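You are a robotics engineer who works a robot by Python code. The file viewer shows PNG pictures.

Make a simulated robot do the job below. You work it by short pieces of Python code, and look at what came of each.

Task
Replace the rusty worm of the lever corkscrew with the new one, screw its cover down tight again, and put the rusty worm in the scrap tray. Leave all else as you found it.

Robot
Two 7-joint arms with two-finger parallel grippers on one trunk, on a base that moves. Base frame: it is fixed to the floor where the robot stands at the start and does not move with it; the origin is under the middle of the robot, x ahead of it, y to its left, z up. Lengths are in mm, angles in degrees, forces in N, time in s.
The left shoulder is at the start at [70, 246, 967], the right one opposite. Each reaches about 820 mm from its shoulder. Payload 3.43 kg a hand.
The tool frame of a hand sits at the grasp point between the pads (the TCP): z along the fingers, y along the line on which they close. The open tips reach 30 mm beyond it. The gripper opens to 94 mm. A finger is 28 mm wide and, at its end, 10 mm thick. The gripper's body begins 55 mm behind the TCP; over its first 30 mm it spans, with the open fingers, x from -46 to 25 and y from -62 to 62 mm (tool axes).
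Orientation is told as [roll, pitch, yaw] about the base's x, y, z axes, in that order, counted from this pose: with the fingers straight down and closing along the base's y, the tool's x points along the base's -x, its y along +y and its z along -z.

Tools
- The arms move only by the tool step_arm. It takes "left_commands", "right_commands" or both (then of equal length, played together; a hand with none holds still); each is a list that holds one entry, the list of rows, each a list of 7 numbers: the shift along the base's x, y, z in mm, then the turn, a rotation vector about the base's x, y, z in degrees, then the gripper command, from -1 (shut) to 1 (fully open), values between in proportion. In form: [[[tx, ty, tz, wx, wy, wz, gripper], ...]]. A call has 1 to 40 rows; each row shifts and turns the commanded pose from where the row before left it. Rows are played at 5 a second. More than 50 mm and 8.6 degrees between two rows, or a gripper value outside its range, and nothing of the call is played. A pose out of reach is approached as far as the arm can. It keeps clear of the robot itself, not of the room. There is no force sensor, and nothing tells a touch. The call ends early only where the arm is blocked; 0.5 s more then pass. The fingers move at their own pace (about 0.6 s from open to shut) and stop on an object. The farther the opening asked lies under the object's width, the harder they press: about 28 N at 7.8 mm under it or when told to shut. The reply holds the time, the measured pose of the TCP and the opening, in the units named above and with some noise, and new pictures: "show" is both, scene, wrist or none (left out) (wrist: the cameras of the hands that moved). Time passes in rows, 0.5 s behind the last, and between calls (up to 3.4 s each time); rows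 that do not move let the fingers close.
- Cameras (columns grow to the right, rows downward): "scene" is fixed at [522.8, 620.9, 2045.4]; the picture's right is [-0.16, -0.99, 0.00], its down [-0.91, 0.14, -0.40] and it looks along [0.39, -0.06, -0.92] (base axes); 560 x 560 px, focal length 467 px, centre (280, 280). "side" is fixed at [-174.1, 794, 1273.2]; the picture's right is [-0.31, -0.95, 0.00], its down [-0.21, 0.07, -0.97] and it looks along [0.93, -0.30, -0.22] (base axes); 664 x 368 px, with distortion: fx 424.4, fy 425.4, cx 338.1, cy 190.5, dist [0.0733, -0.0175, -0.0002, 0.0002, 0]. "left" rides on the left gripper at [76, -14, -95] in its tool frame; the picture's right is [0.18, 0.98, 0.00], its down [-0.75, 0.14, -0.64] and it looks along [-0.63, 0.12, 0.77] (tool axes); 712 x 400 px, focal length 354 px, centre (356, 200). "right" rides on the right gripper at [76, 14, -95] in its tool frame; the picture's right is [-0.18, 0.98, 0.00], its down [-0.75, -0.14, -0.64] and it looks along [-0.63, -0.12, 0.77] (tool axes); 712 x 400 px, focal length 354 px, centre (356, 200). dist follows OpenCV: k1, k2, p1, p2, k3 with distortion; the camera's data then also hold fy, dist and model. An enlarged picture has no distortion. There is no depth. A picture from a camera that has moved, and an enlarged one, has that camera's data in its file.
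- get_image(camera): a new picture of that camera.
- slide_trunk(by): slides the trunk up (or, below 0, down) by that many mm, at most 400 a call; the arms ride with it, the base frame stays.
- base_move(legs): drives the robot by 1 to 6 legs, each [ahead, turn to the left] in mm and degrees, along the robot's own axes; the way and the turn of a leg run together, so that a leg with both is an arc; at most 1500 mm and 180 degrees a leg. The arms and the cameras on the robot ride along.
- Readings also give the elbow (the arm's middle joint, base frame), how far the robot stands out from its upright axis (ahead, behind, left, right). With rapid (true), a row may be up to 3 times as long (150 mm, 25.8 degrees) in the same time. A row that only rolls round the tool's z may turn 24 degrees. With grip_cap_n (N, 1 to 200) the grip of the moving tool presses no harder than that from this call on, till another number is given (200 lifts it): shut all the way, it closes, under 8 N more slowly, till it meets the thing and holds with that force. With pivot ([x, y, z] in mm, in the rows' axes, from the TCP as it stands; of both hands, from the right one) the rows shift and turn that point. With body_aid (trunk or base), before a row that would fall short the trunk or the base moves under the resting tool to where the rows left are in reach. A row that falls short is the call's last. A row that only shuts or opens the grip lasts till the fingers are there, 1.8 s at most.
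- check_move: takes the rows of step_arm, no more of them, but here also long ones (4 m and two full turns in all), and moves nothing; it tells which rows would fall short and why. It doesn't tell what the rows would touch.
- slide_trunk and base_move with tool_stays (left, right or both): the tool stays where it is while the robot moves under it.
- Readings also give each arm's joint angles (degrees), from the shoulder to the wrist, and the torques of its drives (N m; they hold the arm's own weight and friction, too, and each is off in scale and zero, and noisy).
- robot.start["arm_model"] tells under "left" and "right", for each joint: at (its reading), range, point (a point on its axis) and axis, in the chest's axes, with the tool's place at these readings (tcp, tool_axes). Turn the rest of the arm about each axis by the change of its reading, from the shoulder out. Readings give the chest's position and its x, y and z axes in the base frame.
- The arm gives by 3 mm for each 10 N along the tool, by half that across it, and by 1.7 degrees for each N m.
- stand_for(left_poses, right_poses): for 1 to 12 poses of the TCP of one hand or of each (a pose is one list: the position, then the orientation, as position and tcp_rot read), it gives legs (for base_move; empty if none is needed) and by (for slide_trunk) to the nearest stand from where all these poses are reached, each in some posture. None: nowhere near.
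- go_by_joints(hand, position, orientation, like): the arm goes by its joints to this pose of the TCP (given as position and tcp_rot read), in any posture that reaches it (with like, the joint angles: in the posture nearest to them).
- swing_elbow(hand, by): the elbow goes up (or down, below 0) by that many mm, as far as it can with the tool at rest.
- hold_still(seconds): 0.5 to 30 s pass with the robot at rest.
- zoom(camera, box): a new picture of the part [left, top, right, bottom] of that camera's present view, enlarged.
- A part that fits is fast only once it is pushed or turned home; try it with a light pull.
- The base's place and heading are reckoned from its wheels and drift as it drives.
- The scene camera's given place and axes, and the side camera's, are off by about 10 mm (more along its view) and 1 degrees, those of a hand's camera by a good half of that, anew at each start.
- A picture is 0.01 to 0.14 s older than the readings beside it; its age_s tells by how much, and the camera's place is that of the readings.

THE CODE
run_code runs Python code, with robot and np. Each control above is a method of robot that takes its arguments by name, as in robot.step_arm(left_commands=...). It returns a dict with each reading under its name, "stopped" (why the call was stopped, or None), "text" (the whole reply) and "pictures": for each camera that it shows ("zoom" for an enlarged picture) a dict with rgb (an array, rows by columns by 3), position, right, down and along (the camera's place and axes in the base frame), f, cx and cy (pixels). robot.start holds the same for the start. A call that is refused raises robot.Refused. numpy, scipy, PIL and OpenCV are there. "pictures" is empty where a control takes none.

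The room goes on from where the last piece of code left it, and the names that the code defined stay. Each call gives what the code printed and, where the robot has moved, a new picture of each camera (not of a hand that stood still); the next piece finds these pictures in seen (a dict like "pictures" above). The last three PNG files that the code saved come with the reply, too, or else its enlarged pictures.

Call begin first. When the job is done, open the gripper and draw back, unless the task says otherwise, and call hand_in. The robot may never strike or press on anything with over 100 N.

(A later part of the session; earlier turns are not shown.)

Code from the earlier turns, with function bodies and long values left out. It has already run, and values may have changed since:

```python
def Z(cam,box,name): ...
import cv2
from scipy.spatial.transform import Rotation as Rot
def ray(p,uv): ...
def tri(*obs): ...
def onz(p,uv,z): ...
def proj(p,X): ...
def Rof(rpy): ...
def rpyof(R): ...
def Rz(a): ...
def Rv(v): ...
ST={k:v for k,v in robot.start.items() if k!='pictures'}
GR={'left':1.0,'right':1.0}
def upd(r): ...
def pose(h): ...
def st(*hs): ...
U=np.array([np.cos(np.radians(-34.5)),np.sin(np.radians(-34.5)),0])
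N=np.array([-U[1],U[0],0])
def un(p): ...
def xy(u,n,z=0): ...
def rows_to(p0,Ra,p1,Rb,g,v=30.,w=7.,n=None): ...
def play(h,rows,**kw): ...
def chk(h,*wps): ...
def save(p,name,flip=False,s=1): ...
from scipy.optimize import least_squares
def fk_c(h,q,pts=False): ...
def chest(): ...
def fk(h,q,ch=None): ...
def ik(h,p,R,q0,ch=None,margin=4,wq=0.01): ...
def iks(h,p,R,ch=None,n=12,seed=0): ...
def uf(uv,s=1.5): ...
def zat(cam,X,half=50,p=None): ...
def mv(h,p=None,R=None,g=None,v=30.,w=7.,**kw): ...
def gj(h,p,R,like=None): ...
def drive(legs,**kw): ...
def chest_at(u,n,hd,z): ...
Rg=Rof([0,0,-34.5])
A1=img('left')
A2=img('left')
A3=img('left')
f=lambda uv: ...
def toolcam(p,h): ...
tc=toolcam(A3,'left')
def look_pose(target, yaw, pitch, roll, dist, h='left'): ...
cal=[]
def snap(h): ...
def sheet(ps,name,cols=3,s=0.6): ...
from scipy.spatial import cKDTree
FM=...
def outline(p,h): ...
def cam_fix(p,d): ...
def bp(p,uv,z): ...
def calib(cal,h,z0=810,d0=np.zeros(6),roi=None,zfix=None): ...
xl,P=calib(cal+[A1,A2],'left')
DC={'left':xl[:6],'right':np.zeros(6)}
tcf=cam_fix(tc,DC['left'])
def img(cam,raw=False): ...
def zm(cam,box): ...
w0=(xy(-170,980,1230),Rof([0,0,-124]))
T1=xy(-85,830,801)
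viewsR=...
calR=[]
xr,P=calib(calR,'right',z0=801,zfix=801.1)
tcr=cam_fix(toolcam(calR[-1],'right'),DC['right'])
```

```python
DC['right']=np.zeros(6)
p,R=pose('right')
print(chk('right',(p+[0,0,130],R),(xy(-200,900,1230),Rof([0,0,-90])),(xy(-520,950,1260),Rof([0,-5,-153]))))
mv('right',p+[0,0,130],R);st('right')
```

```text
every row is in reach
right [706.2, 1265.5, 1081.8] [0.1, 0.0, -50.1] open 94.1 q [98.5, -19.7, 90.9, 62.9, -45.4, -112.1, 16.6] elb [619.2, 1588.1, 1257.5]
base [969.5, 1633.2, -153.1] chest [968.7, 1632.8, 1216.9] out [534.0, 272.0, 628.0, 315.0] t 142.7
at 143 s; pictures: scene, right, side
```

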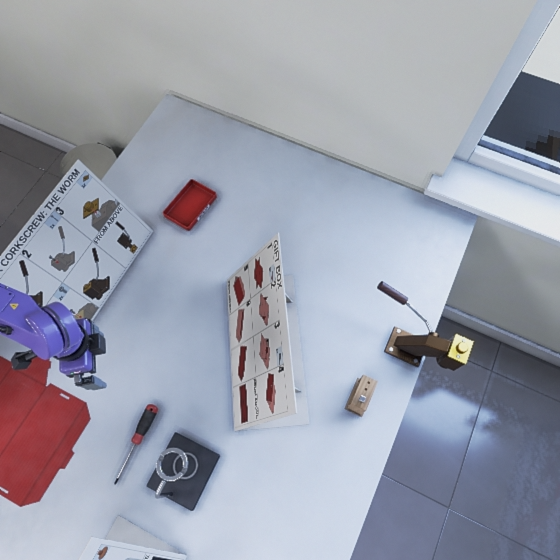

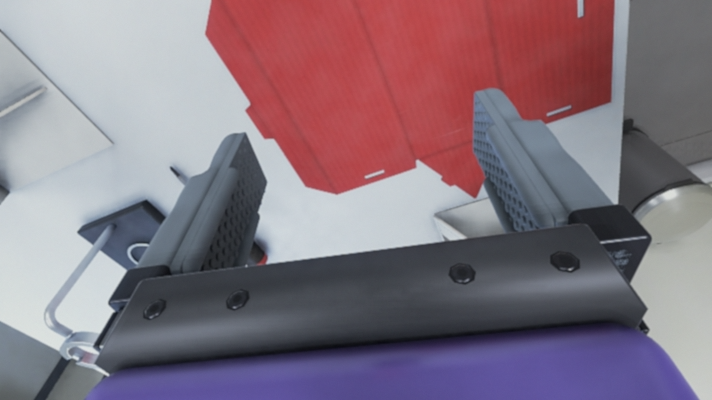

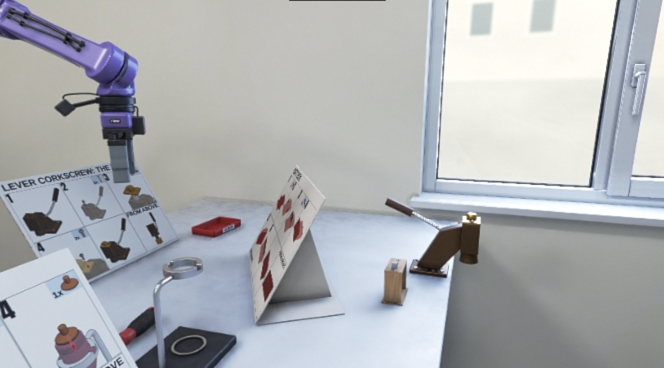

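```python
calR.append(snap('right'))
for (u_,n_,z_,rpy) in [(-135,850,1082,[0,0,-10]),(-135,850,1082,[0,0,-95]),(-150,840,1082,[0,12,-140]),(-150,830,1082,[0,12,-185]),(-150,830,1082,[0,10,-230]),(-170,850,1130,[0,20,-124])]:
    c=chk('right',(xy(u_,n_,z_),rpy))
    if 'every' not in c: print(rpy,c[:100]);continue
    mv('right',xy(u_,n_,z_),rpy,w=8);calR.append(snap('right'));print(un(np.array(ST['right_elbow'])),ST['right_elbow'][2])
sheet(calR,'a')
xr,P=calib(calR,'right',z0=801,zfix=801.1)
tcr=cam_fix(toolcam(calR[-1],'right'),xr[:6])
for X in[(14,-47,30),(-14,-47,30),(14,47,30),(-14,47,30)]:print(X,proj(tcr,X))
print(tcr['position'])
```

```text
(-388, 1073) 1228.7
(-383, 1078) 1278.9
[0, 12, -140] right hand would fall short: row 1 (row 1: the arm would meet the robot's body; short by 11.0 mm and
(-381, 1080) 1291.0
(-384, 1094) 1335.3
[0, 20, -124] right hand would fall short: row 1 (row 1: the arm would meet the robot's body; short by 21.0 mm and
0 [-7.1000e-01  3.1400e+00 -5.4500e+00 -7.0000e-02 -5.0000e-02 -1.3000e-01
  8.0106e+02] 830 0.781
1 [-7.3000e-01  3.5600e+00 -6.4600e+00 -7.0000e-02 -2.0000e-02 -1.8000e-01
  8.0105e+02] 752 0.569
2 [-1.0700e+00  3.5800e+00 -6.7600e+00 -7.0000e-02  5.0000e-02 -2.0000e-01
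  8.0105e+02] 706 0.436
3 [-1.6000e+00  3.4600e+00 -6.9500e+00 -9.0000e-02  1.2000e-01 -2.0000e-01
  8.0105e+02] 689 0.301
4 [-1.8300e+00  3.3300e+00 -7.0500e+00 -1.0000e-01  1.5000e-01 -1.9000e-01
  8.0105e+02] 685 0.252
5 [-2.0900e+00  3.1500e+00 -7.1600e+00 -1.3000e-01  1.9000e-01 -1.9000e-01
  8.0105e+02] 673 0.213
sd [1.57 0.96 1.55 0.11 0.32 0.3  0.49]
per view rms [0.11 0.04 0.05 0.03 0.05 0.02]
(14, -47, 30) [242.18139516 129.77296198]
(-14, -47, 30) [265.11298735 182.23915868]
(14, 47, 30) [471.34412621  90.58365661]
(-14, 47, 30) [469.71613228 151.19307455]
[  77.03328256   12.91717238 -102.52003793]
at 154 s; pictures: scene, right, side, a.png
```

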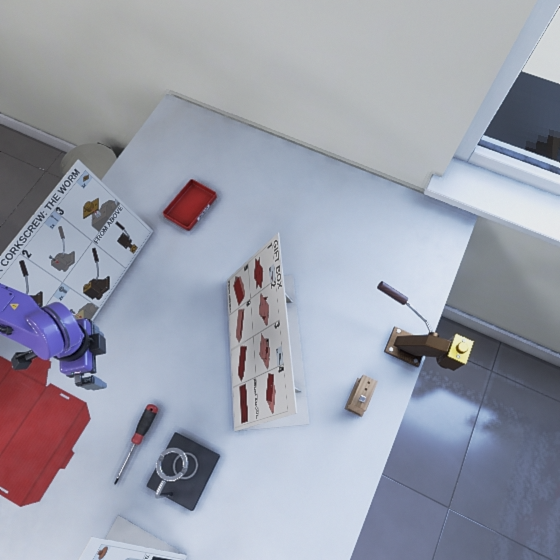

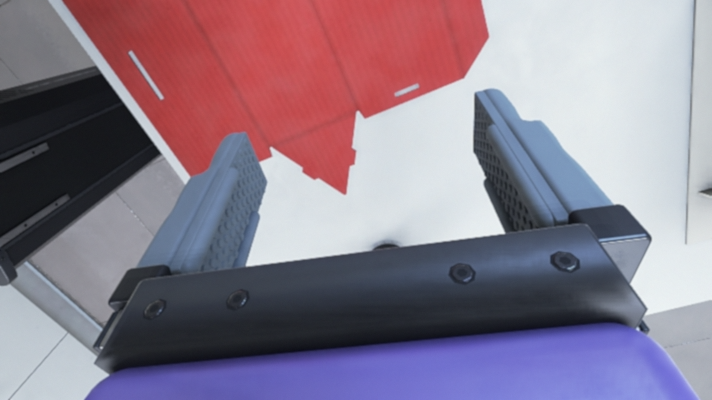

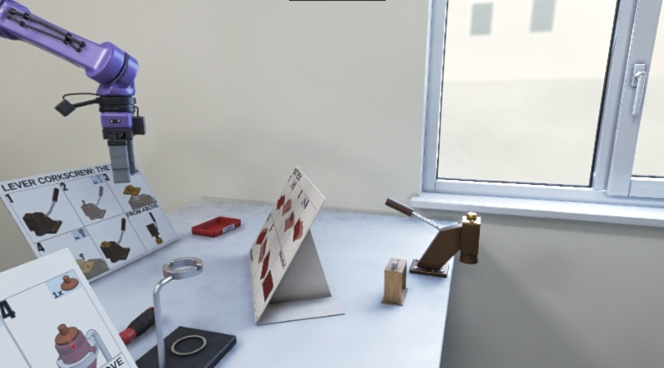

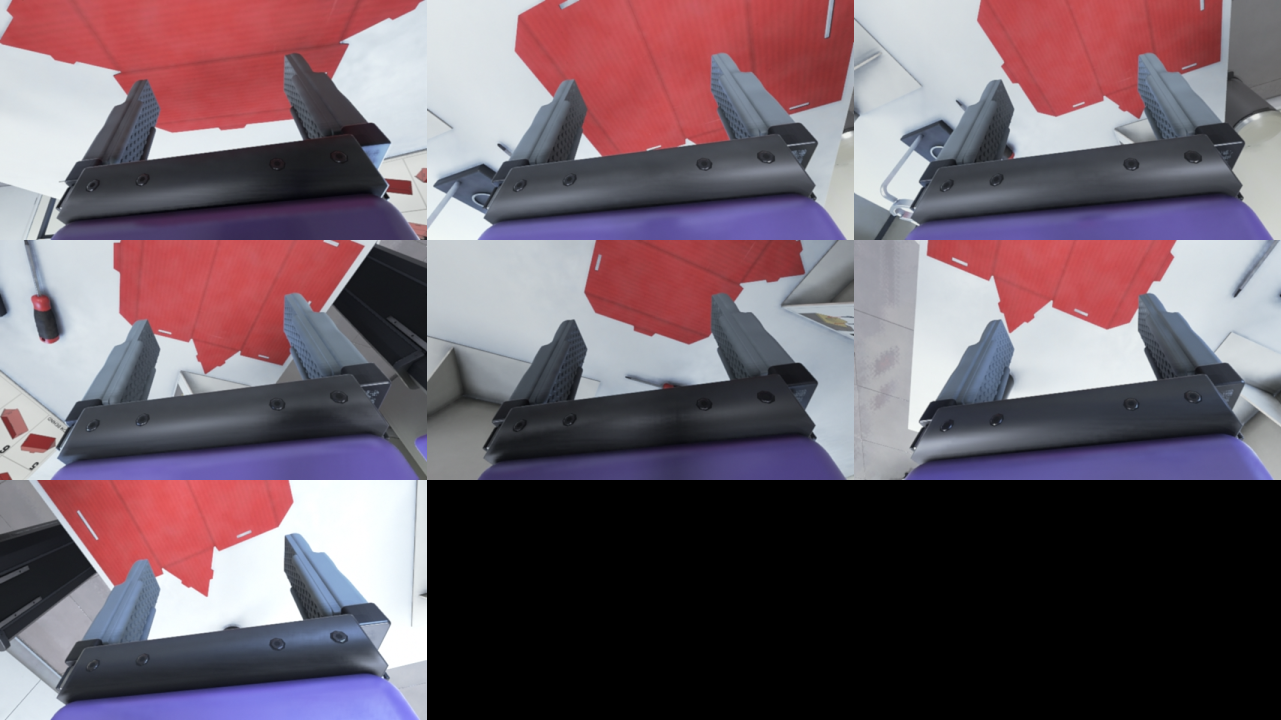

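```python
DC['right']=xr[:6]+np.array([-1.0,0,0,0,0.06,0])
def loc(x,y,z):
    b=ST['robot x, y, heading'];return np.array([b[0],b[1],0])+Rz(b[2])@np.array([x,y,z],float)
def Rloc(rpy): return Rz(ST['robot x, y, heading'][2])@Rof(rpy)
def toloc(p):
    b=ST['robot x, y, heading'];return (Rz(-b[2])@(np.array(p)-[b[0],b[1],0])).round(1)
w1=(xy(-200,830,1230),Rof([0,0,-190]));w2=(loc(520,-200,1260),Rloc([0,-5,0]))
print(chk('right',w1,w2))
mv('right',*w1);mv('right',*w2);upd(robot.swing_elbow(hand='right',by=150));st('right')
F=lambda p:cam_fix(p,DC['left'])
for n,o in [('root',[(F(A2),f((535,151))),(F(A3),f((553,203)))]),('hole',[(F(A1),f((402,169))),(F(A2),f((492,343)))]),('tip',[(F(A3),f((328,103))),(F(cal[9]),(663.5,101)),(F(cal[3]),(254,291))])]:
    P,e=tri(*o);print(n,P,e,un(P))
P=onz(F(A2),f((495,357)),815);print('end',P,un(P))
for uv in[(496,180),(559,180),(490,212),(550,215),(470,290),(546,275),(466,330),(528,338)]:
    P=onz(F(A2),f(uv),814);print(uv,(P@U).round(1),(P@N-588).round(1))
```

```text
every row is in reach
right [417.1, 1574.8, 1259.6] [-0.2, -5.0, -153.3] open 94.1 q [162.0, 13.8, 21.2, 87.9, 5.3, -90.0, 47.9] elb [665.0, 1822.4, 1478.5]
base [969.5, 1633.2, -153.1] chest [968.2, 1632.9, 1217.1] out [559.0, 272.0, 628.0, 374.0] t 161.2
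root [667.2 931.3 813. ] [0.4, 0.4] (22, 557)
hole [737.3 878.3 832.6] [0.1, 0.1] (110, 553)
tip [581.7 985.9 803.2] [0.2, 0.2, 0.1] (-79, 554)
end [762.4 866.1 815. ] (138, 558)
(496, 180) 36.5 544.2
(559, 180) 31.9 569.2
(490, 212) 51.7 543.7
(550, 215) 48.4 568.9
(470, 290) 95.6 539.9
(546, 275) 80.2 573.5
(466, 330) 122.0 540.6
(528, 338) 121.8 572.4
at 161 s; pictures: scene, right, side
```

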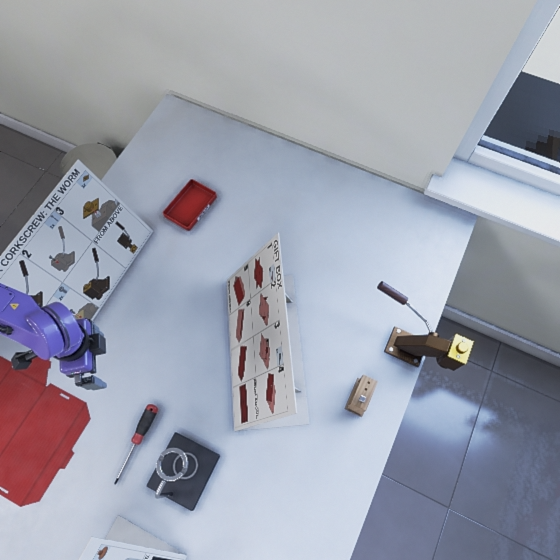

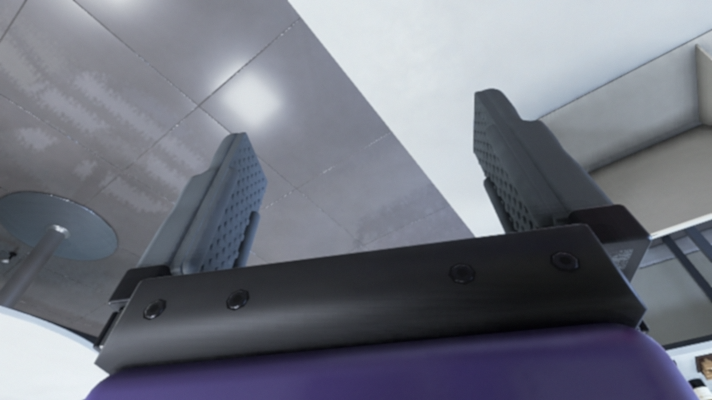

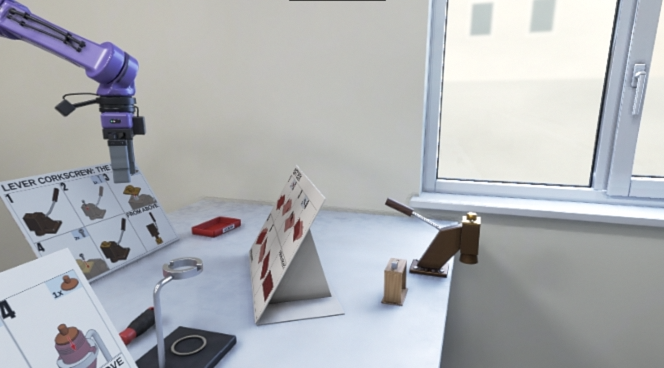

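```python
def G(w): return float(np.clip(2*w/94-1,-1,1))
def meas(h,n=1):
    P=[];Q=[]
    for i in range(n):
        upd(robot.hold_still(seconds=0.5));p,R=pose(h);P.append(p);Q.append(R)
    return np.mean(P,0),Rot.from_matrix(Q).mean().as_matrix()
def perr(h,p,R):
    a,B=pose(h);return (a-p).round(2),Rot.from_matrix(B@R.T).as_rotvec(degrees=True).round(2)
def fine(h,p,R,tol=0.4,atol=0.2,n=4,verbose=False,**kw):
    R=np.array(R,float)
    if R.shape==(3,):R=Rof(R)
    p=np.array(p,float)
    for i in range(n):
        e,a=perr(h,p,R)
        if verbose:print(e,a)
        if np.linalg.norm(e)<tol and np.linalg.norm(a)<atol:break
        p0,Ra=pose(h);r=play(h,rows_to(p0,Ra,p,R,GR[h],10,4)+[[0,0,0,0,0,0,GR[h]]],**kw)
        if r.get('stopped'):break
    return perr(h,p,R)
Rp=Rz(0.8)@Rv(N*-5.6)@Rg
print(Rp[:,0]@U,Rp[:,0][2])
sd_grip=xy(44,556.7,815.3)
Pg=sd_grip-Rp[:,2]*18
mv('left',xy(60,600,1060),Rof([0,0,-60]),g=G(60))
mv('left',Pg+[0,0,60],Rp)
print(fine('left',Pg+[0,0,60],Rp,verbose=True,n=5))
for i in range(4):
    upd(robot.hold_still(seconds=0.5));print(ST['left_position'],ST['left_tcp_rot'],ST['left_joint torques'])
for i in range(3):
    play('left',[[0,0,0,0,0,0,GR['left']]]);print(ST['left_position'],ST['left_tcp_rot'],ST['left_opening'])
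```

```text
-0.9951303892050504 -0.09758289975914945
[ 0.43 -1.63 -0.51] [-0.28 -0.06  0.18]
[-0.87  0.47  0.39] [-0.03 -0.22  0.11]
[ 0.63 -1.13 -1.41] [0.22 0.33 0.1 ]
[-0.47  1.97  0.09] [-0.3   0.08 -0.23]
[-0.17 -0.33  0.09] [0.28 0.06 0.22]
(array([ 0.23, -0.53,  0.89]), array([-0.08,  0.06, -0.31]))
[683.4, 919.0, 894.2] [-0.1, -5.6, -34.0] [17.07, -2.1, -1.3, -5.65, -0.01, 0.03, 0.1]
[683.4, 919.0, 894.1] [-0.1, -5.6, -34.0] [17.71, -1.72, -1.83, -5.51, -0.04, 0.09, 0.09]
[683.4, 919.0, 894.1] [-0.1, -5.6, -34.0] [17.37, -1.75, -1.08, -5.34, -0.04, 0.07, 0.05]
[683.4, 919.0, 894.1] [-0.1, -5.6, -34.0] [17.76, -1.79, -1.48, -5.29, -0.05, 0.04, 0.07]
[683.4, 919.0, 894.1] [-0.1, -5.6, -34.0] 60.0
[683.4, 919.0, 894.1] [-0.1, -5.6, -34.0] 60.0
[683.4, 919.0, 894.1] [-0.1, -5.6, -34.0] 60.0
at 171 s; pictures: scene, left, side
```

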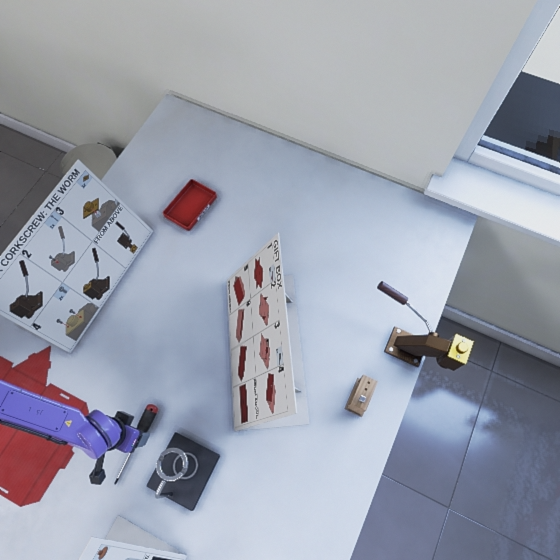

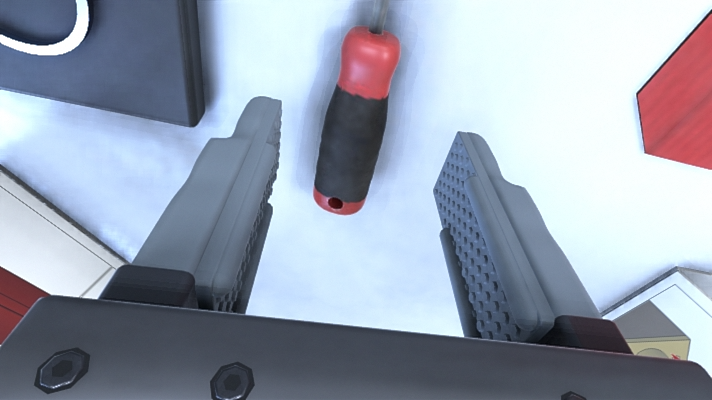

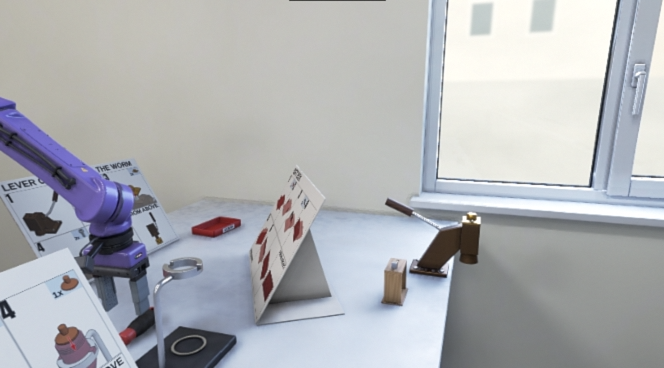

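```python
def gray(p): return cv2.cvtColor(p['rgb'],cv2.COLOR_RGB2GRAY).astype(np.float32)
def shift(a,b,box=None):
    A,B=gray(a),gray(b)
    if box is not None: A=A[box[1]:box[3],box[0]:box[2]];B=B[box[1]:box[3],box[0]:box[2]]
    W=np.eye(2,3,dtype=np.float32)
    try: _,W=cv2.findTransformECC(A,B,W,cv2.MOTION_TRANSLATION,(3,100,1e-5),None,5)
    except Exception as e: return np.array([np.nan,np.nan])
    return W[:,2]
box=[310,10,420,110]
ref=img('left');p00=pose('left')[0].copy();cum=0
sc_=165/354
for d in [.3]*5+[-.3]*7+[1,1,-1,-1,3,-3]:
    play('left',[list(N*d)+[0,0,0,GR['left']],[0,0,0,0,0,0,GR['left']]]);cum+=d
    s=shift(ref,img('left'),box)*sc_
    e=pose('left')[0]-p00
    print(round(cum,1),'img',(-s).round(2),'read n,u,z',round(e@N,2),round(e@U,2),round(e[2],2),ST['left_tcp_rot'])
```

```text
0.3 img [ 0.52 -0.29] read n,u,z -0.48 -0.52 0.7 [-0.2, -5.6, -34.0]
0.6 img [ 0.78 -0.37] read n,u,z -0.48 -0.52 0.7 [-0.1, -5.6, -34.0]
0.9 img [0.89 0.02] read n,u,z 0.19 -0.25 -0.4 [-0.1, -5.6, -34.0]
1.2 img [0.8 0.5] read n,u,z 0.16 -0.11 -0.4 [-0.1, -5.6, -34.0]
1.5 img [1.7  1.01] read n,u,z 1.44 1.56 0.1 [-0.1, -5.6, -34.0]
1.2 img [1.53 0.65] read n,u,z 0.24 1.05 -0.7 [-0.2, -5.6, -34.0]
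0.9 img [1.58 0.08] read n,u,z 0.26 0.91 -0.8 [-0.1, -5.6, -34.0]
0.6 img [1.59 0.12] read n,u,z 0.32 0.99 -0.8 [-0.1, -5.6, -34.0]
0.3 img [ 1.24 -0.68] read n,u,z 0.6 -0.9 -0.2 [-0.1, -5.6, -34.0]
-0.0 img [ 0.18 -0.54] read n,u,z -0.01 -0.72 -0.4 [-0.1, -5.6, -34.0]
-0.3 img [ 0.24 -0.72] read n,u,z 0.07 -0.78 -0.7 [-0.1, -5.6, -34.0]
-0.6 img [-0.33 -0.67] read n,u,z -1.28 -0.45 -0.8 [-0.1, -5.7, -33.9]
0.4 img [ 0.15 -0.56] read n,u,z -0.53 -2.18 0.1 [-0.4, -5.6, -34.0]
1.4 img [ 1.18 -0.08] read n,u,z 0.54 -1.34 0.2 [-0.4, -5.6, -34.0]
0.4 img [ 0.55 -0.37] read n,u,z 0.49 -0.7 0.2 [-0.3, -5.6, -34.0]
-0.6 img [-0.39 -0.46] read n,u,z -1.88 0.44 0.1 [-0.3, -5.6, -34.0]
2.4 img [ 2.69 -0.25] read n,u,z 2.52 -0.04 -0.8 [-0.3, -5.6, -34.0]
-0.6 img [ 0.3  -0.48] read n,u,z -0.69 0.23 0.3 [-0.3, -5.6, -34.0]
at 181 s; pictures: scene, side
```

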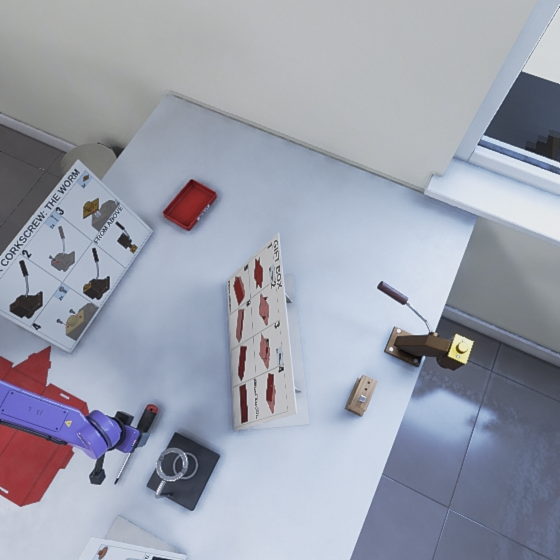

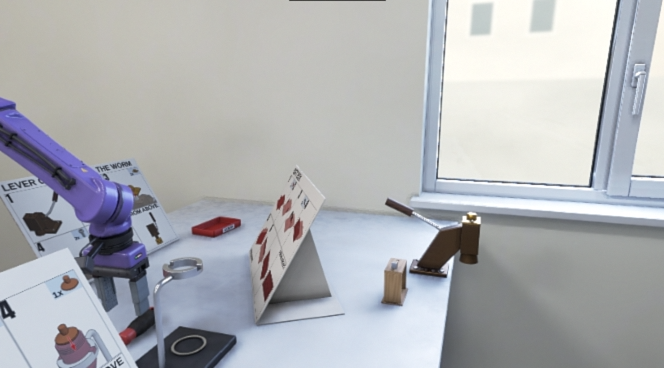

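```python
CMD={};CN={}
def sync(*hs):
    for h in hs or('left','right'): CMD[h]=list(pose(h));CN[h]=1
def play(h,rows,**kw):
    r=None
    for i in range(0,len(rows),40):
        r=upd(robot.step_arm(**{h+'_commands':[rows[i:i+40]]},**kw))
        for w in rows[i:i+40]:
            CMD[h][0]=CMD[h][0]+np.array(w[:3]);CMD[h][1]=Rv(w[3:6])@CMD[h][1]
        GR[h]=rows[i:i+40][-1][6]
        e,a=perr(h,*CMD[h])
        if r.get('stopped') or np.linalg.norm(e)>12 or np.linalg.norm(a)>5:
            print('SHORT',h,e,a,[l for l in r['text'].split('\n') if not l.startswith(('left_','right_','chest','stands','robot x','trunk','time'))]);sync(h);r['stopped']=r.get('stopped') or 'short';break
    return r
def mv(h,p=None,R=None,g=None,v=30.,w=7.,free=True,settle=0,**kw):
    p0,Ra=CMD[h]
    if p is None:p=p0
    if R is None:R=Ra
    R=np.array(R,float)
    if R.shape==(3,):R=Rof(R)
    if g is None:g=GR[h]
    rows=rows_to(p0,Ra,p,R,g,v,w);moved=np.linalg.norm(np.array(p)-p0)>3
    r=play(h,rows+[[0,0,0,0,0,0,g]]*settle,**kw)
    e,a=perr(h,*CMD[h])
    if free and moved and not r.get('stopped') and CN[h]<8 and np.linalg.norm(e)<4:
        CN[h]+=1;k=1/CN[h];CMD[h][0]=CMD[h][0]+k*e;CMD[h][1]=Rv(k*a)@CMD[h][1]
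    if np.linalg.norm(e)>3.5 or np.linalg.norm(a)>1.2: print('OFF',h,e,a)
    return r
def rel(h,d=(0,0,0),rv=(0,0,0),**kw):
    return mv(h,CMD[h][0]+np.array(d,float),Rv(rv)@CMD[h][1],**kw)
def grip(h,g,**kw):
    r=play(h,[[0,0,0,0,0,0,g]],**kw);return ST[h+'_opening']
def gj(h,p,R,like=None):
    R=np.array(R,float)
    o=R if R.shape==(3,) else rpyof(R)
    kw={} if like is None else {'like':[float(x) for x in like]}
    r=upd(robot.go_by_joints(hand=h,position=[float(x) for x in p],orientation=[float(x) for x in o],**kw));sync(h);return r
def drive(legs,**kw):
    r=upd(robot.base_move(legs=[[float(a),float(b)] for a,b in legs],**kw));sync()
    b=ST['robot x, y, heading'];print('base',b,'un',un(np.array(b[:2])),'hd rel u',round(b[2]+34.5,1));return r
def trunk(by,**kw):
    r=upd(robot.slide_trunk(by=by,**kw));sync();return r
def elbow(h,by):
    r=upd(robot.swing_elbow(hand=h,by=by));sync(h);return r
sync()
mv('left',Pg+[0,0,30],Rp,v=15);mv('left',Pg+[0,0,12],Rp,v=10);mv('left',Pg+[0,0,0.5],Rp,v=5)
save(img('left'),'a');print(perr('left',Pg,Rp),ST['left_joint torques'])
print(grip('left',-1,grip_cap_n=12));print(grip('left',-1,grip_cap_n=200));print(perr('left',Pg,Rp))
```

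```text
(array([0.03, 1.47, 0.29]), array([-0.22,  0.03,  0.08])) [17.56, -0.64, -1.71, -5.04, -0.11, 0.18, 0.04]
28.6
28.3
(array([-0.37,  0.97,  0.29]), array([-0.14, -0.03,  0.09]))
at 186 s; pictures: scene, left, side, a.png
```

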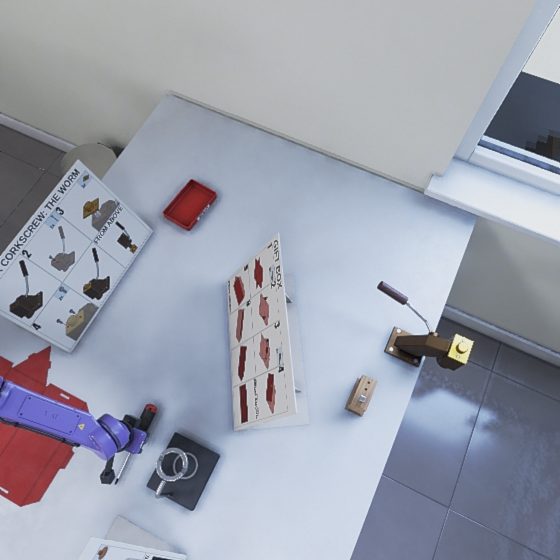

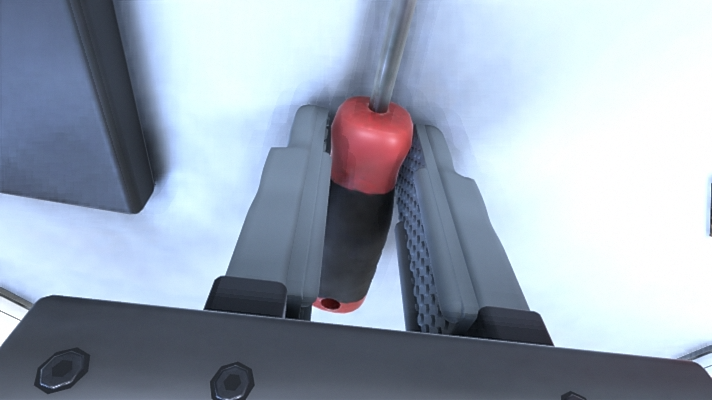

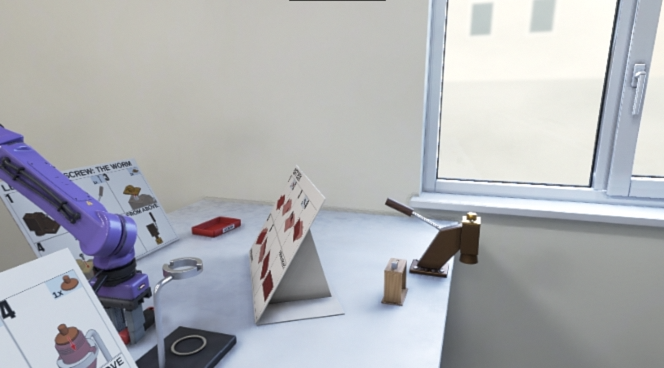

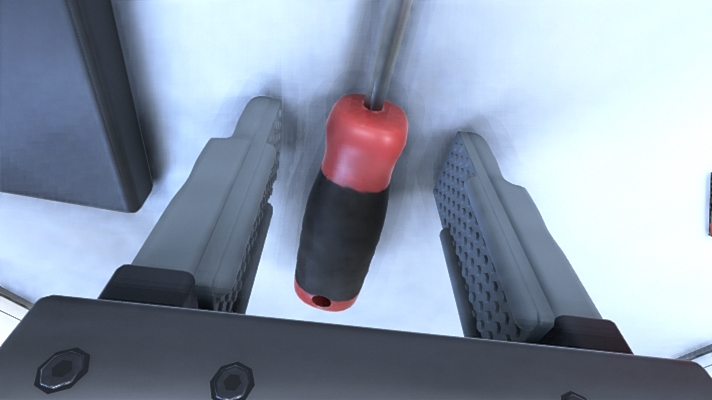

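```python
g0=img('left');PICK=(Pg.copy(),Rp.copy(),list(ST['robot x, y, heading']))
rel('left',[0,0,30],v=10);g1=img('left');print(shift(g0,g1,[335,95,410,190]),ST['left_opening'])
rel('left',N*60+[0,0,150],v=25);rel('left',N*100+[0,0,160],v=30)
print(shift(g0,img('left'),[335,95,410,190]),ST['left_opening']);st()
```

```text
[0.06874271 1.4304768 ] 28.0
[0.43481228 3.362684  ] 28.0
left [773.4, 1051.2, 1172.6] [0.0, -5.7, -33.7] open 28.0 q [162.9, -1.8, -28.6, 103.0, 25.1, -74.2, 110.9] elb [924.8, 1328.2, 1485.3]
right [417.3, 1574.6, 1259.4] [-0.3, -5.0, -153.3] open 94.1 q [161.9, 13.8, 21.3, 87.8, 5.3, -90.3, 48.0] elb [664.5, 1822.8, 1476.6]
base [969.5, 1633.2, -153.1] chest [968.3, 1632.7, 1216.7] out [560.0, 272.0, 471.0, 374.0] t 191.4
at 191 s; pictures: scene, left, side
```

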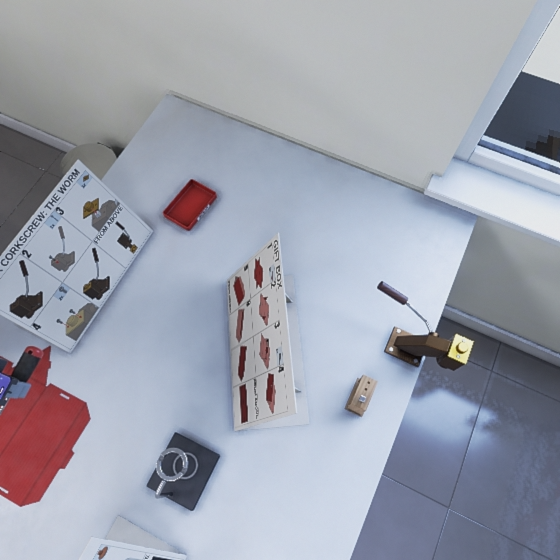

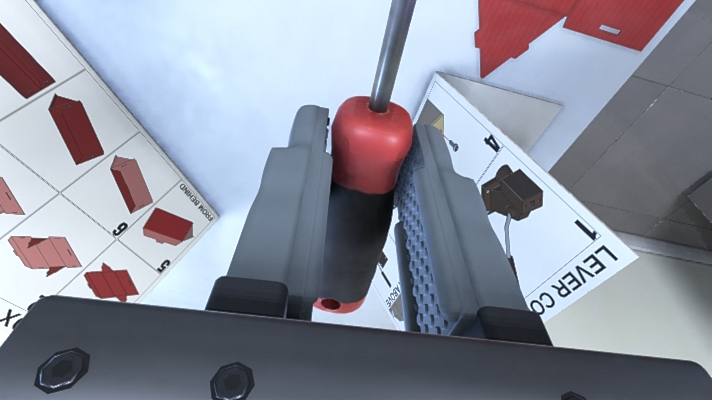

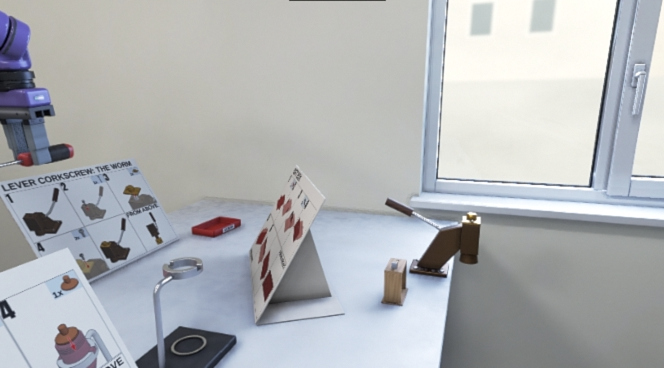

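```python
print(chk('left',(loc(500,200,1200),Rloc([0,-5,0]))))
mv('left',loc(500,200,1200),Rloc([0,-5,0]),w=7);elbow('left',100);st()
drive([[0,28.6],[-350,0]])
drive([[0,-90]])
print(ST['left_opening'])
```

```text
every row is in reach
left [613.4, 1228.5, 1198.0] [0.0, -5.3, -153.2] open 28.0 q [165.8, 4.8, 11.0, 99.6, 11.3, -73.3, 33.4] elb [936.7, 1321.7, 1493.0]
right [417.2, 1574.5, 1259.4] [-0.3, -5.0, -153.3] open 94.1 q [161.9, 13.8, 21.3, 87.8, 5.3, -90.3, 48.0] elb [664.5, 1822.8, 1476.6]
base [969.5, 1633.2, -153.1] chest [968.2, 1632.7, 1216.6] out [560.0, 272.0, 320.0, 374.0] t 196.0
base [1166.6, 1918.9, -125.2] un (-125, 1654) hd rel u -90.7
base [1166.6, 1916.1, 147.0] un (-124, 1652) hd rel u 181.5
28.0
at 205 s; pictures: scene, right, left, side
```

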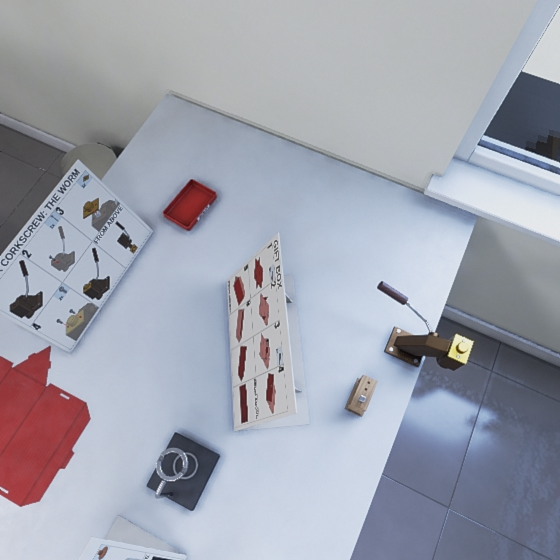

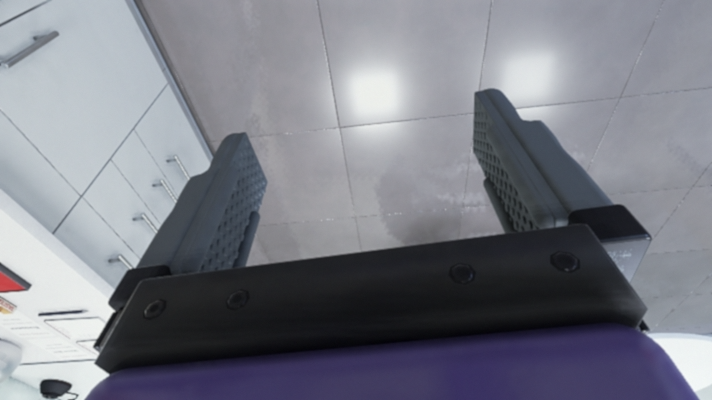

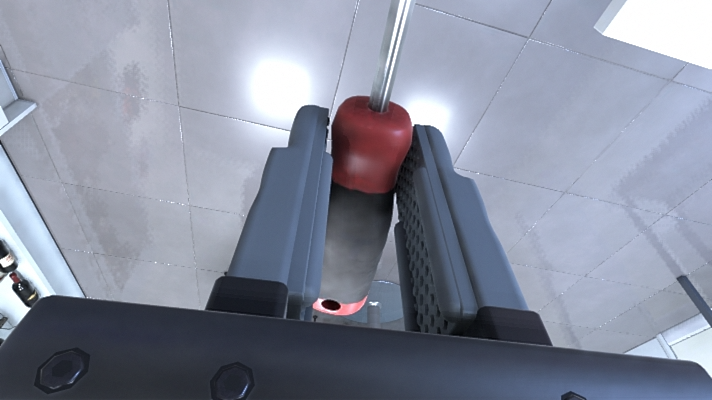

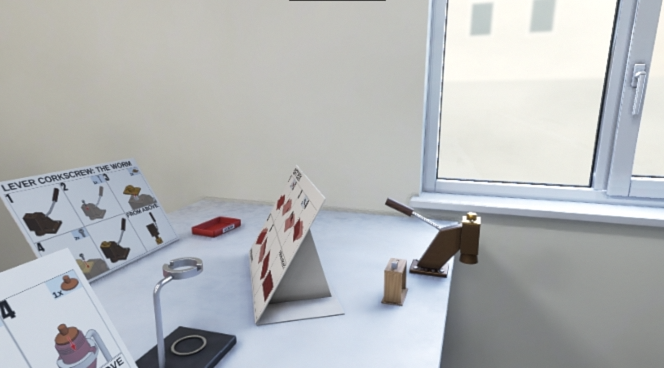

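```python
def goto(u,n,hd=None):
    b=ST['robot x, y, heading'];d=xy(u,n)[:2]-np.array(b[:2]);L=np.linalg.norm(d);a=(np.degrees(np.arctan2(d[1],d[0]))-b[2]+180)%360-180
    if abs(a)>0.3: drive([[0,a]])
    k=int(np.ceil(L/1400));drive([[L/k,0]]*k)
    if hd is not None: face(hd)
def face(hd):
    b=ST['robot x, y, heading'];a=(hd-34.5-b[2]+180)%360-180
    if abs(a)>0.3: drive([[0,a]])
goto(-1240,1650);goto(-1240,-480,0)
save(img('left'),'a',True,1.5);save(img('right'),'b',True,1.5)
```

```text
base [1166.7, 1919.8, 145.4] un (-126, 1655) hd rel u 179.9
base [222.2, 2547.8, 146.0] un (-1260, 1638) hd rel u 180.5
base [229.1, 2549.7, -123.8] un (-1255, 1643) hd rel u -89.3
base [-900.1, 792.1, -123.6] un (-1190, -445) hd rel u -89.1
base [-899.4, 790.7, -36.9] un (-1189, -446) hd rel u -2.4
at 230 s; pictures: scene, right, left, side, a.png, b.png
```

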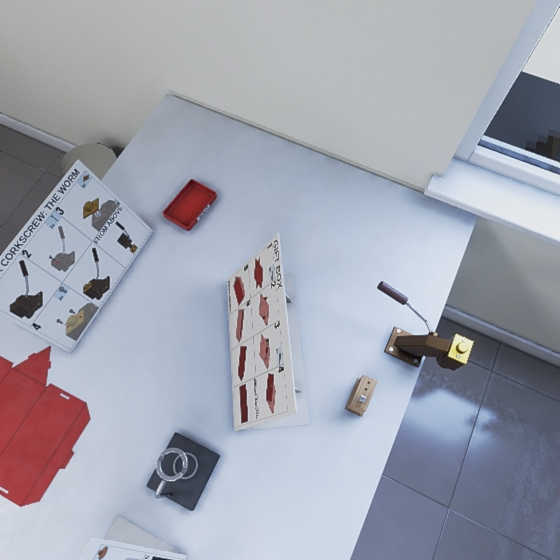

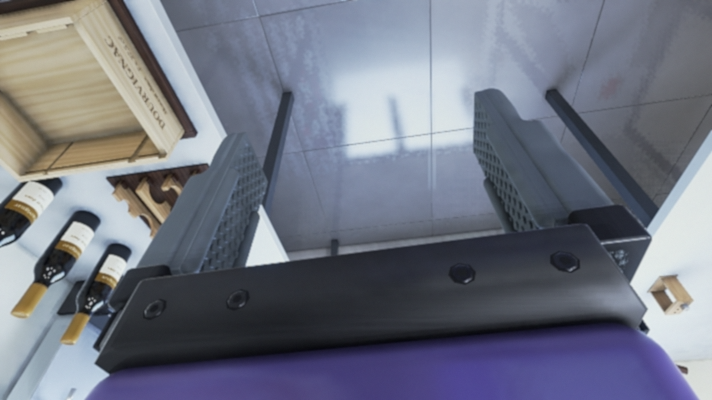

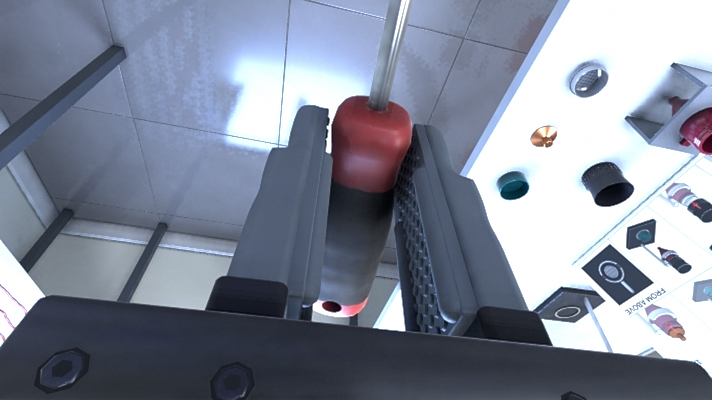

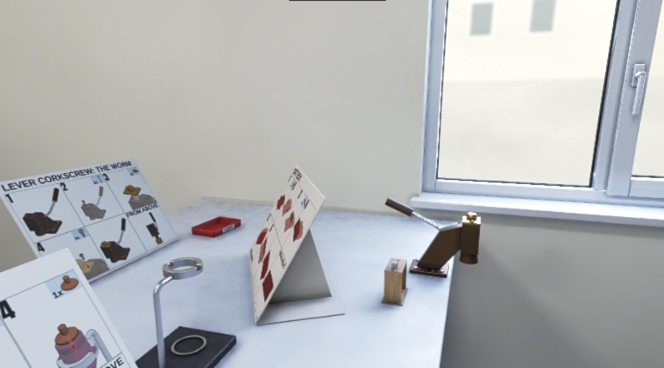

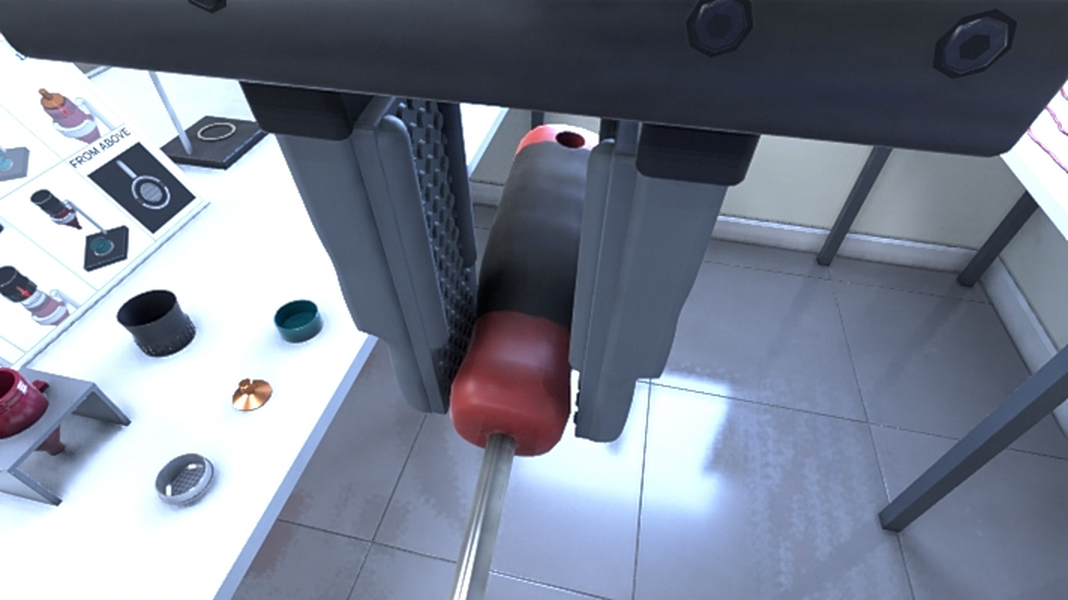

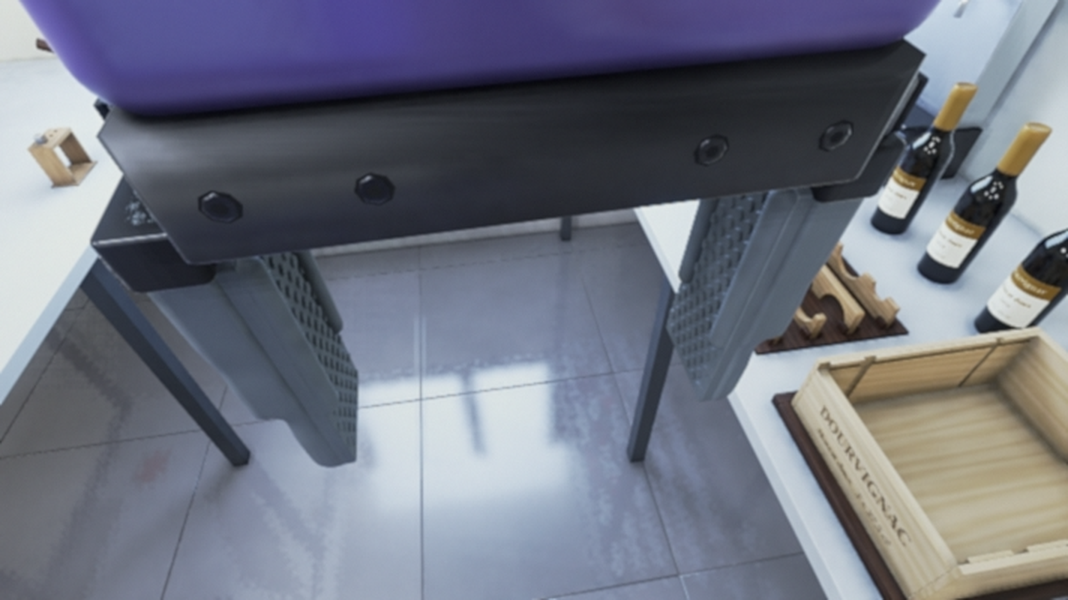

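```python
pl,pr=img('left'),img('right')
for n,p,uv,z in [('tbl edge',pl,(213,599),800),('tbl edge',pl,(365,336),800),('tbl edge',pr,(0,375),800),('tbl edge',pr,(90,245),800),('mid leg',pr,(238,462),0),('rear leg',pr,(636,459),0),('rear leg',pl,(890,527),0),('rear leg far',pl,(825,262),0),('rear leg far',pr,(566,238),0),('rear edge',pr,(848,599),850),('rear edge',pr,(640,208),850),('stand',pr,(72,178),800)]:
    P=onz(p,uf(uv),z);print(n,un(P))
```

```text
tbl edge (-662, -15)
tbl edge (-377, -33)
tbl edge (-198, -50)
tbl edge (75, -69)
mid leg (127, 13)
rear leg (-117, -1067)
rear leg (-118, -1072)
rear leg far (880, -1155)
rear leg far (876, -1136)
rear edge (-690, -934)
rear edge (-111, -966)
stand (315, 42)
at 230 s; pictures: none, as the robot has not moved
```

```python
def t2o(u,n):   # true table coords -> present odometry coords
    v=Rz(-4.0)@np.array([u-329,n-110,0]);return 315+v[0],42+v[1]
mv('right',loc(490,-150,1240),Rloc([0,-5,0]));elbow('right',100);st('right')
goto(*t2o(-200,-480))
pl,pr=img('left'),img('right');save(pl,'a',True,1.5);save(pr,'b',True,1.5)
```

```text
right [-599.1, 377.5, 1240.5] [-0.2, -5.1, -37.1] open 94.1 q [166.5, 6.4, 20.8, 95.3, 10.5, -82.8, 46.8] elb [-928.8, 476.1, 1492.5]
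base [-899.4, 790.7, -37.0] chest [-900.8, 791.1, 1216.0] out [542.0, 272.0, 319.0, 330.0] t 232.0
base [-900.4, 789.9, -37.8] un (-1189, -447) hd rel u -3.3
base [-176.0, 218.0, -38.7] un (-269, -508) hd rel u -4.2
at 238 s; pictures: scene, right, left, side, a.png, b.png
```

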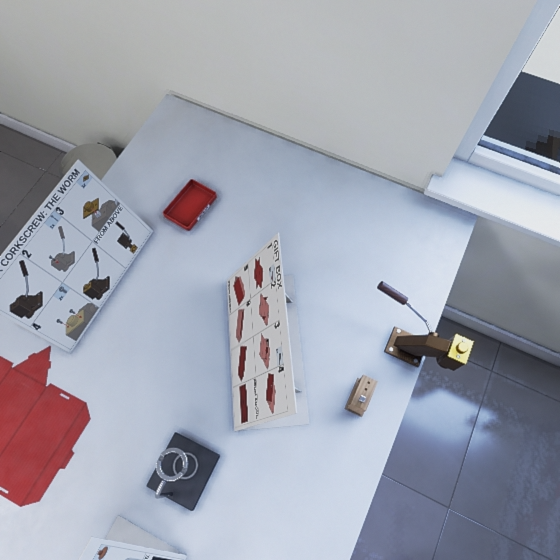

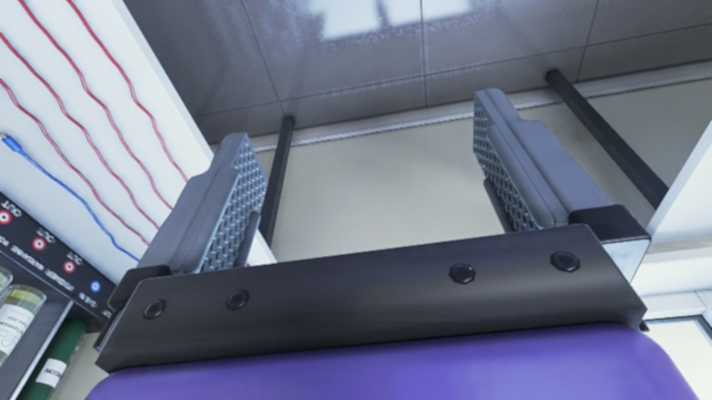

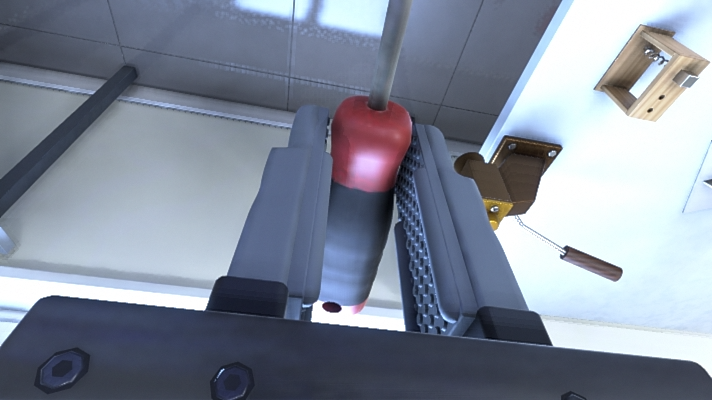

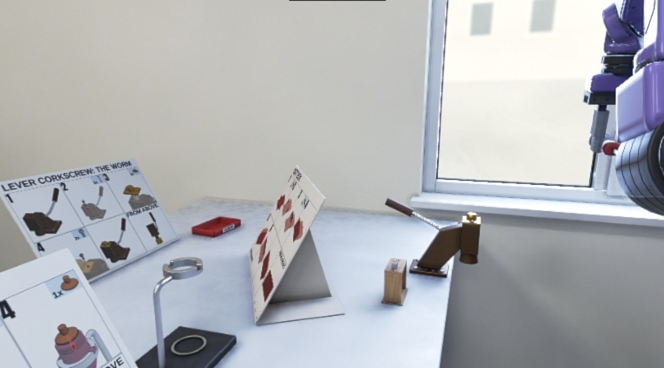

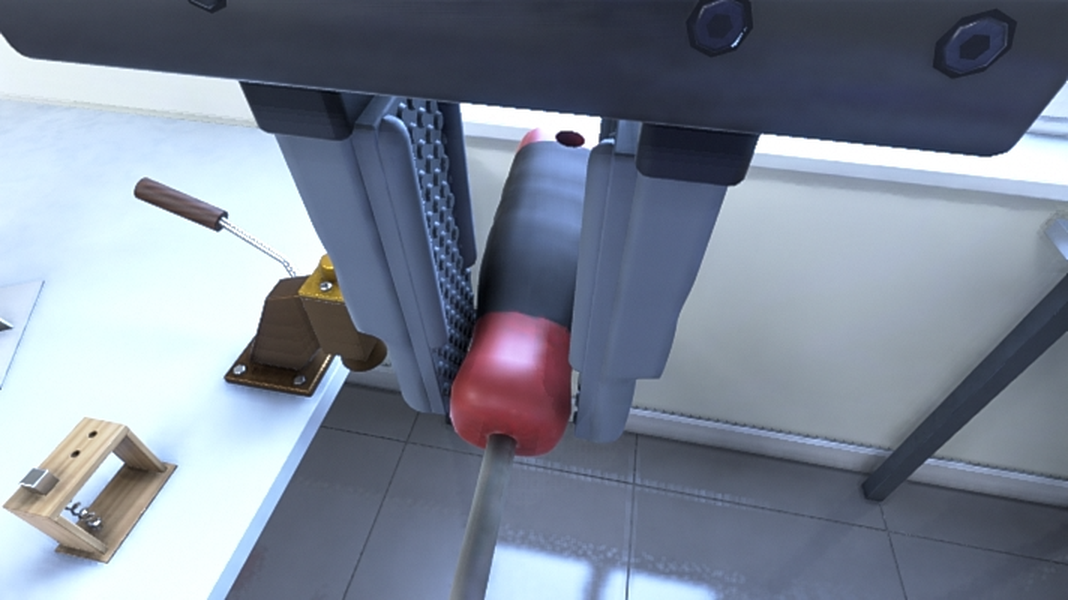

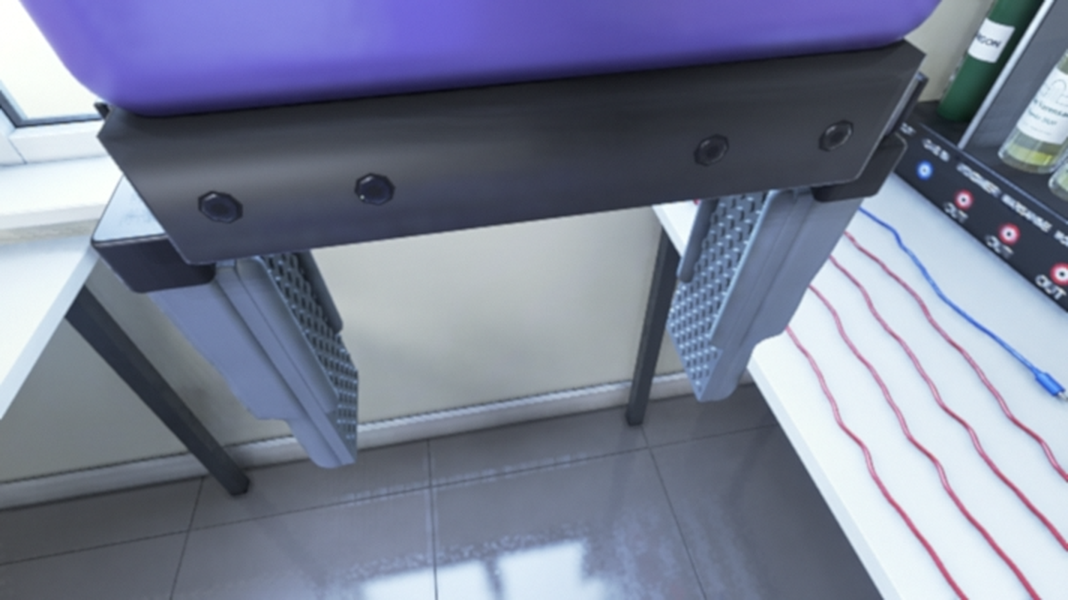

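```python
for n,p,uv,z in [('tbl edge',pl,(208,599),800),('tbl edge',pl,(335,368),800),('worm',pl,(33,475),895),('screw',pl,(325,286),955),('rear edge',pr,(885,599),850),('rear edge',pr,(655,208),850),('wall',pr,(500,418),0),('wall',pr,(100,490),0)]:
    P=onz(p,uf(uv),z);print(n,un(P))
goto(*t2o(335,-555))
face(56);drive([[110,0]]);face(86)
st()
```

```text
tbl edge (274, -88)
tbl edge (509, -102)
worm (318, 32)
screw (483, -144)
rear edge (182, -978)
rear edge (740, -1022)
wall (977, -775)
wall (1041, 297)
base [-174.1, 221.2, -46.3] un (-269, -504) hd rel u -11.8
base [214.8, -185.8, -46.8] un (282, -619) hd rel u -12.3
base [212.7, -182.1, 22.1] un (278, -618) hd rel u 56.6
base [313.5, -146.5, 22.1] un (341, -531) hd rel u 56.6
base [313.6, -146.8, 50.8] un (342, -531) hd rel u 85.3
left [476.5, 367.7, 1198.8] [0.3, -5.0, 50.6] open 27.9 q [165.4, 4.4, 11.0, 99.2, 11.5, -73.6, 33.5] elb [216.5, 151.6, 1489.7]
right [739.2, 139.7, 1240.4] [-0.1, -5.1, 50.4] open 94.1 q [166.5, 6.4, 20.7, 95.3, 10.5, -82.6, 46.7] elb [623.7, -186.7, 1489.5]
base [313.6, -146.8, 50.8] chest [313.4, -145.0, 1217.7] out [542.0, 272.0, 317.0, 331.0] t 250.6
at 251 s; pictures: scene, right, left, side
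```

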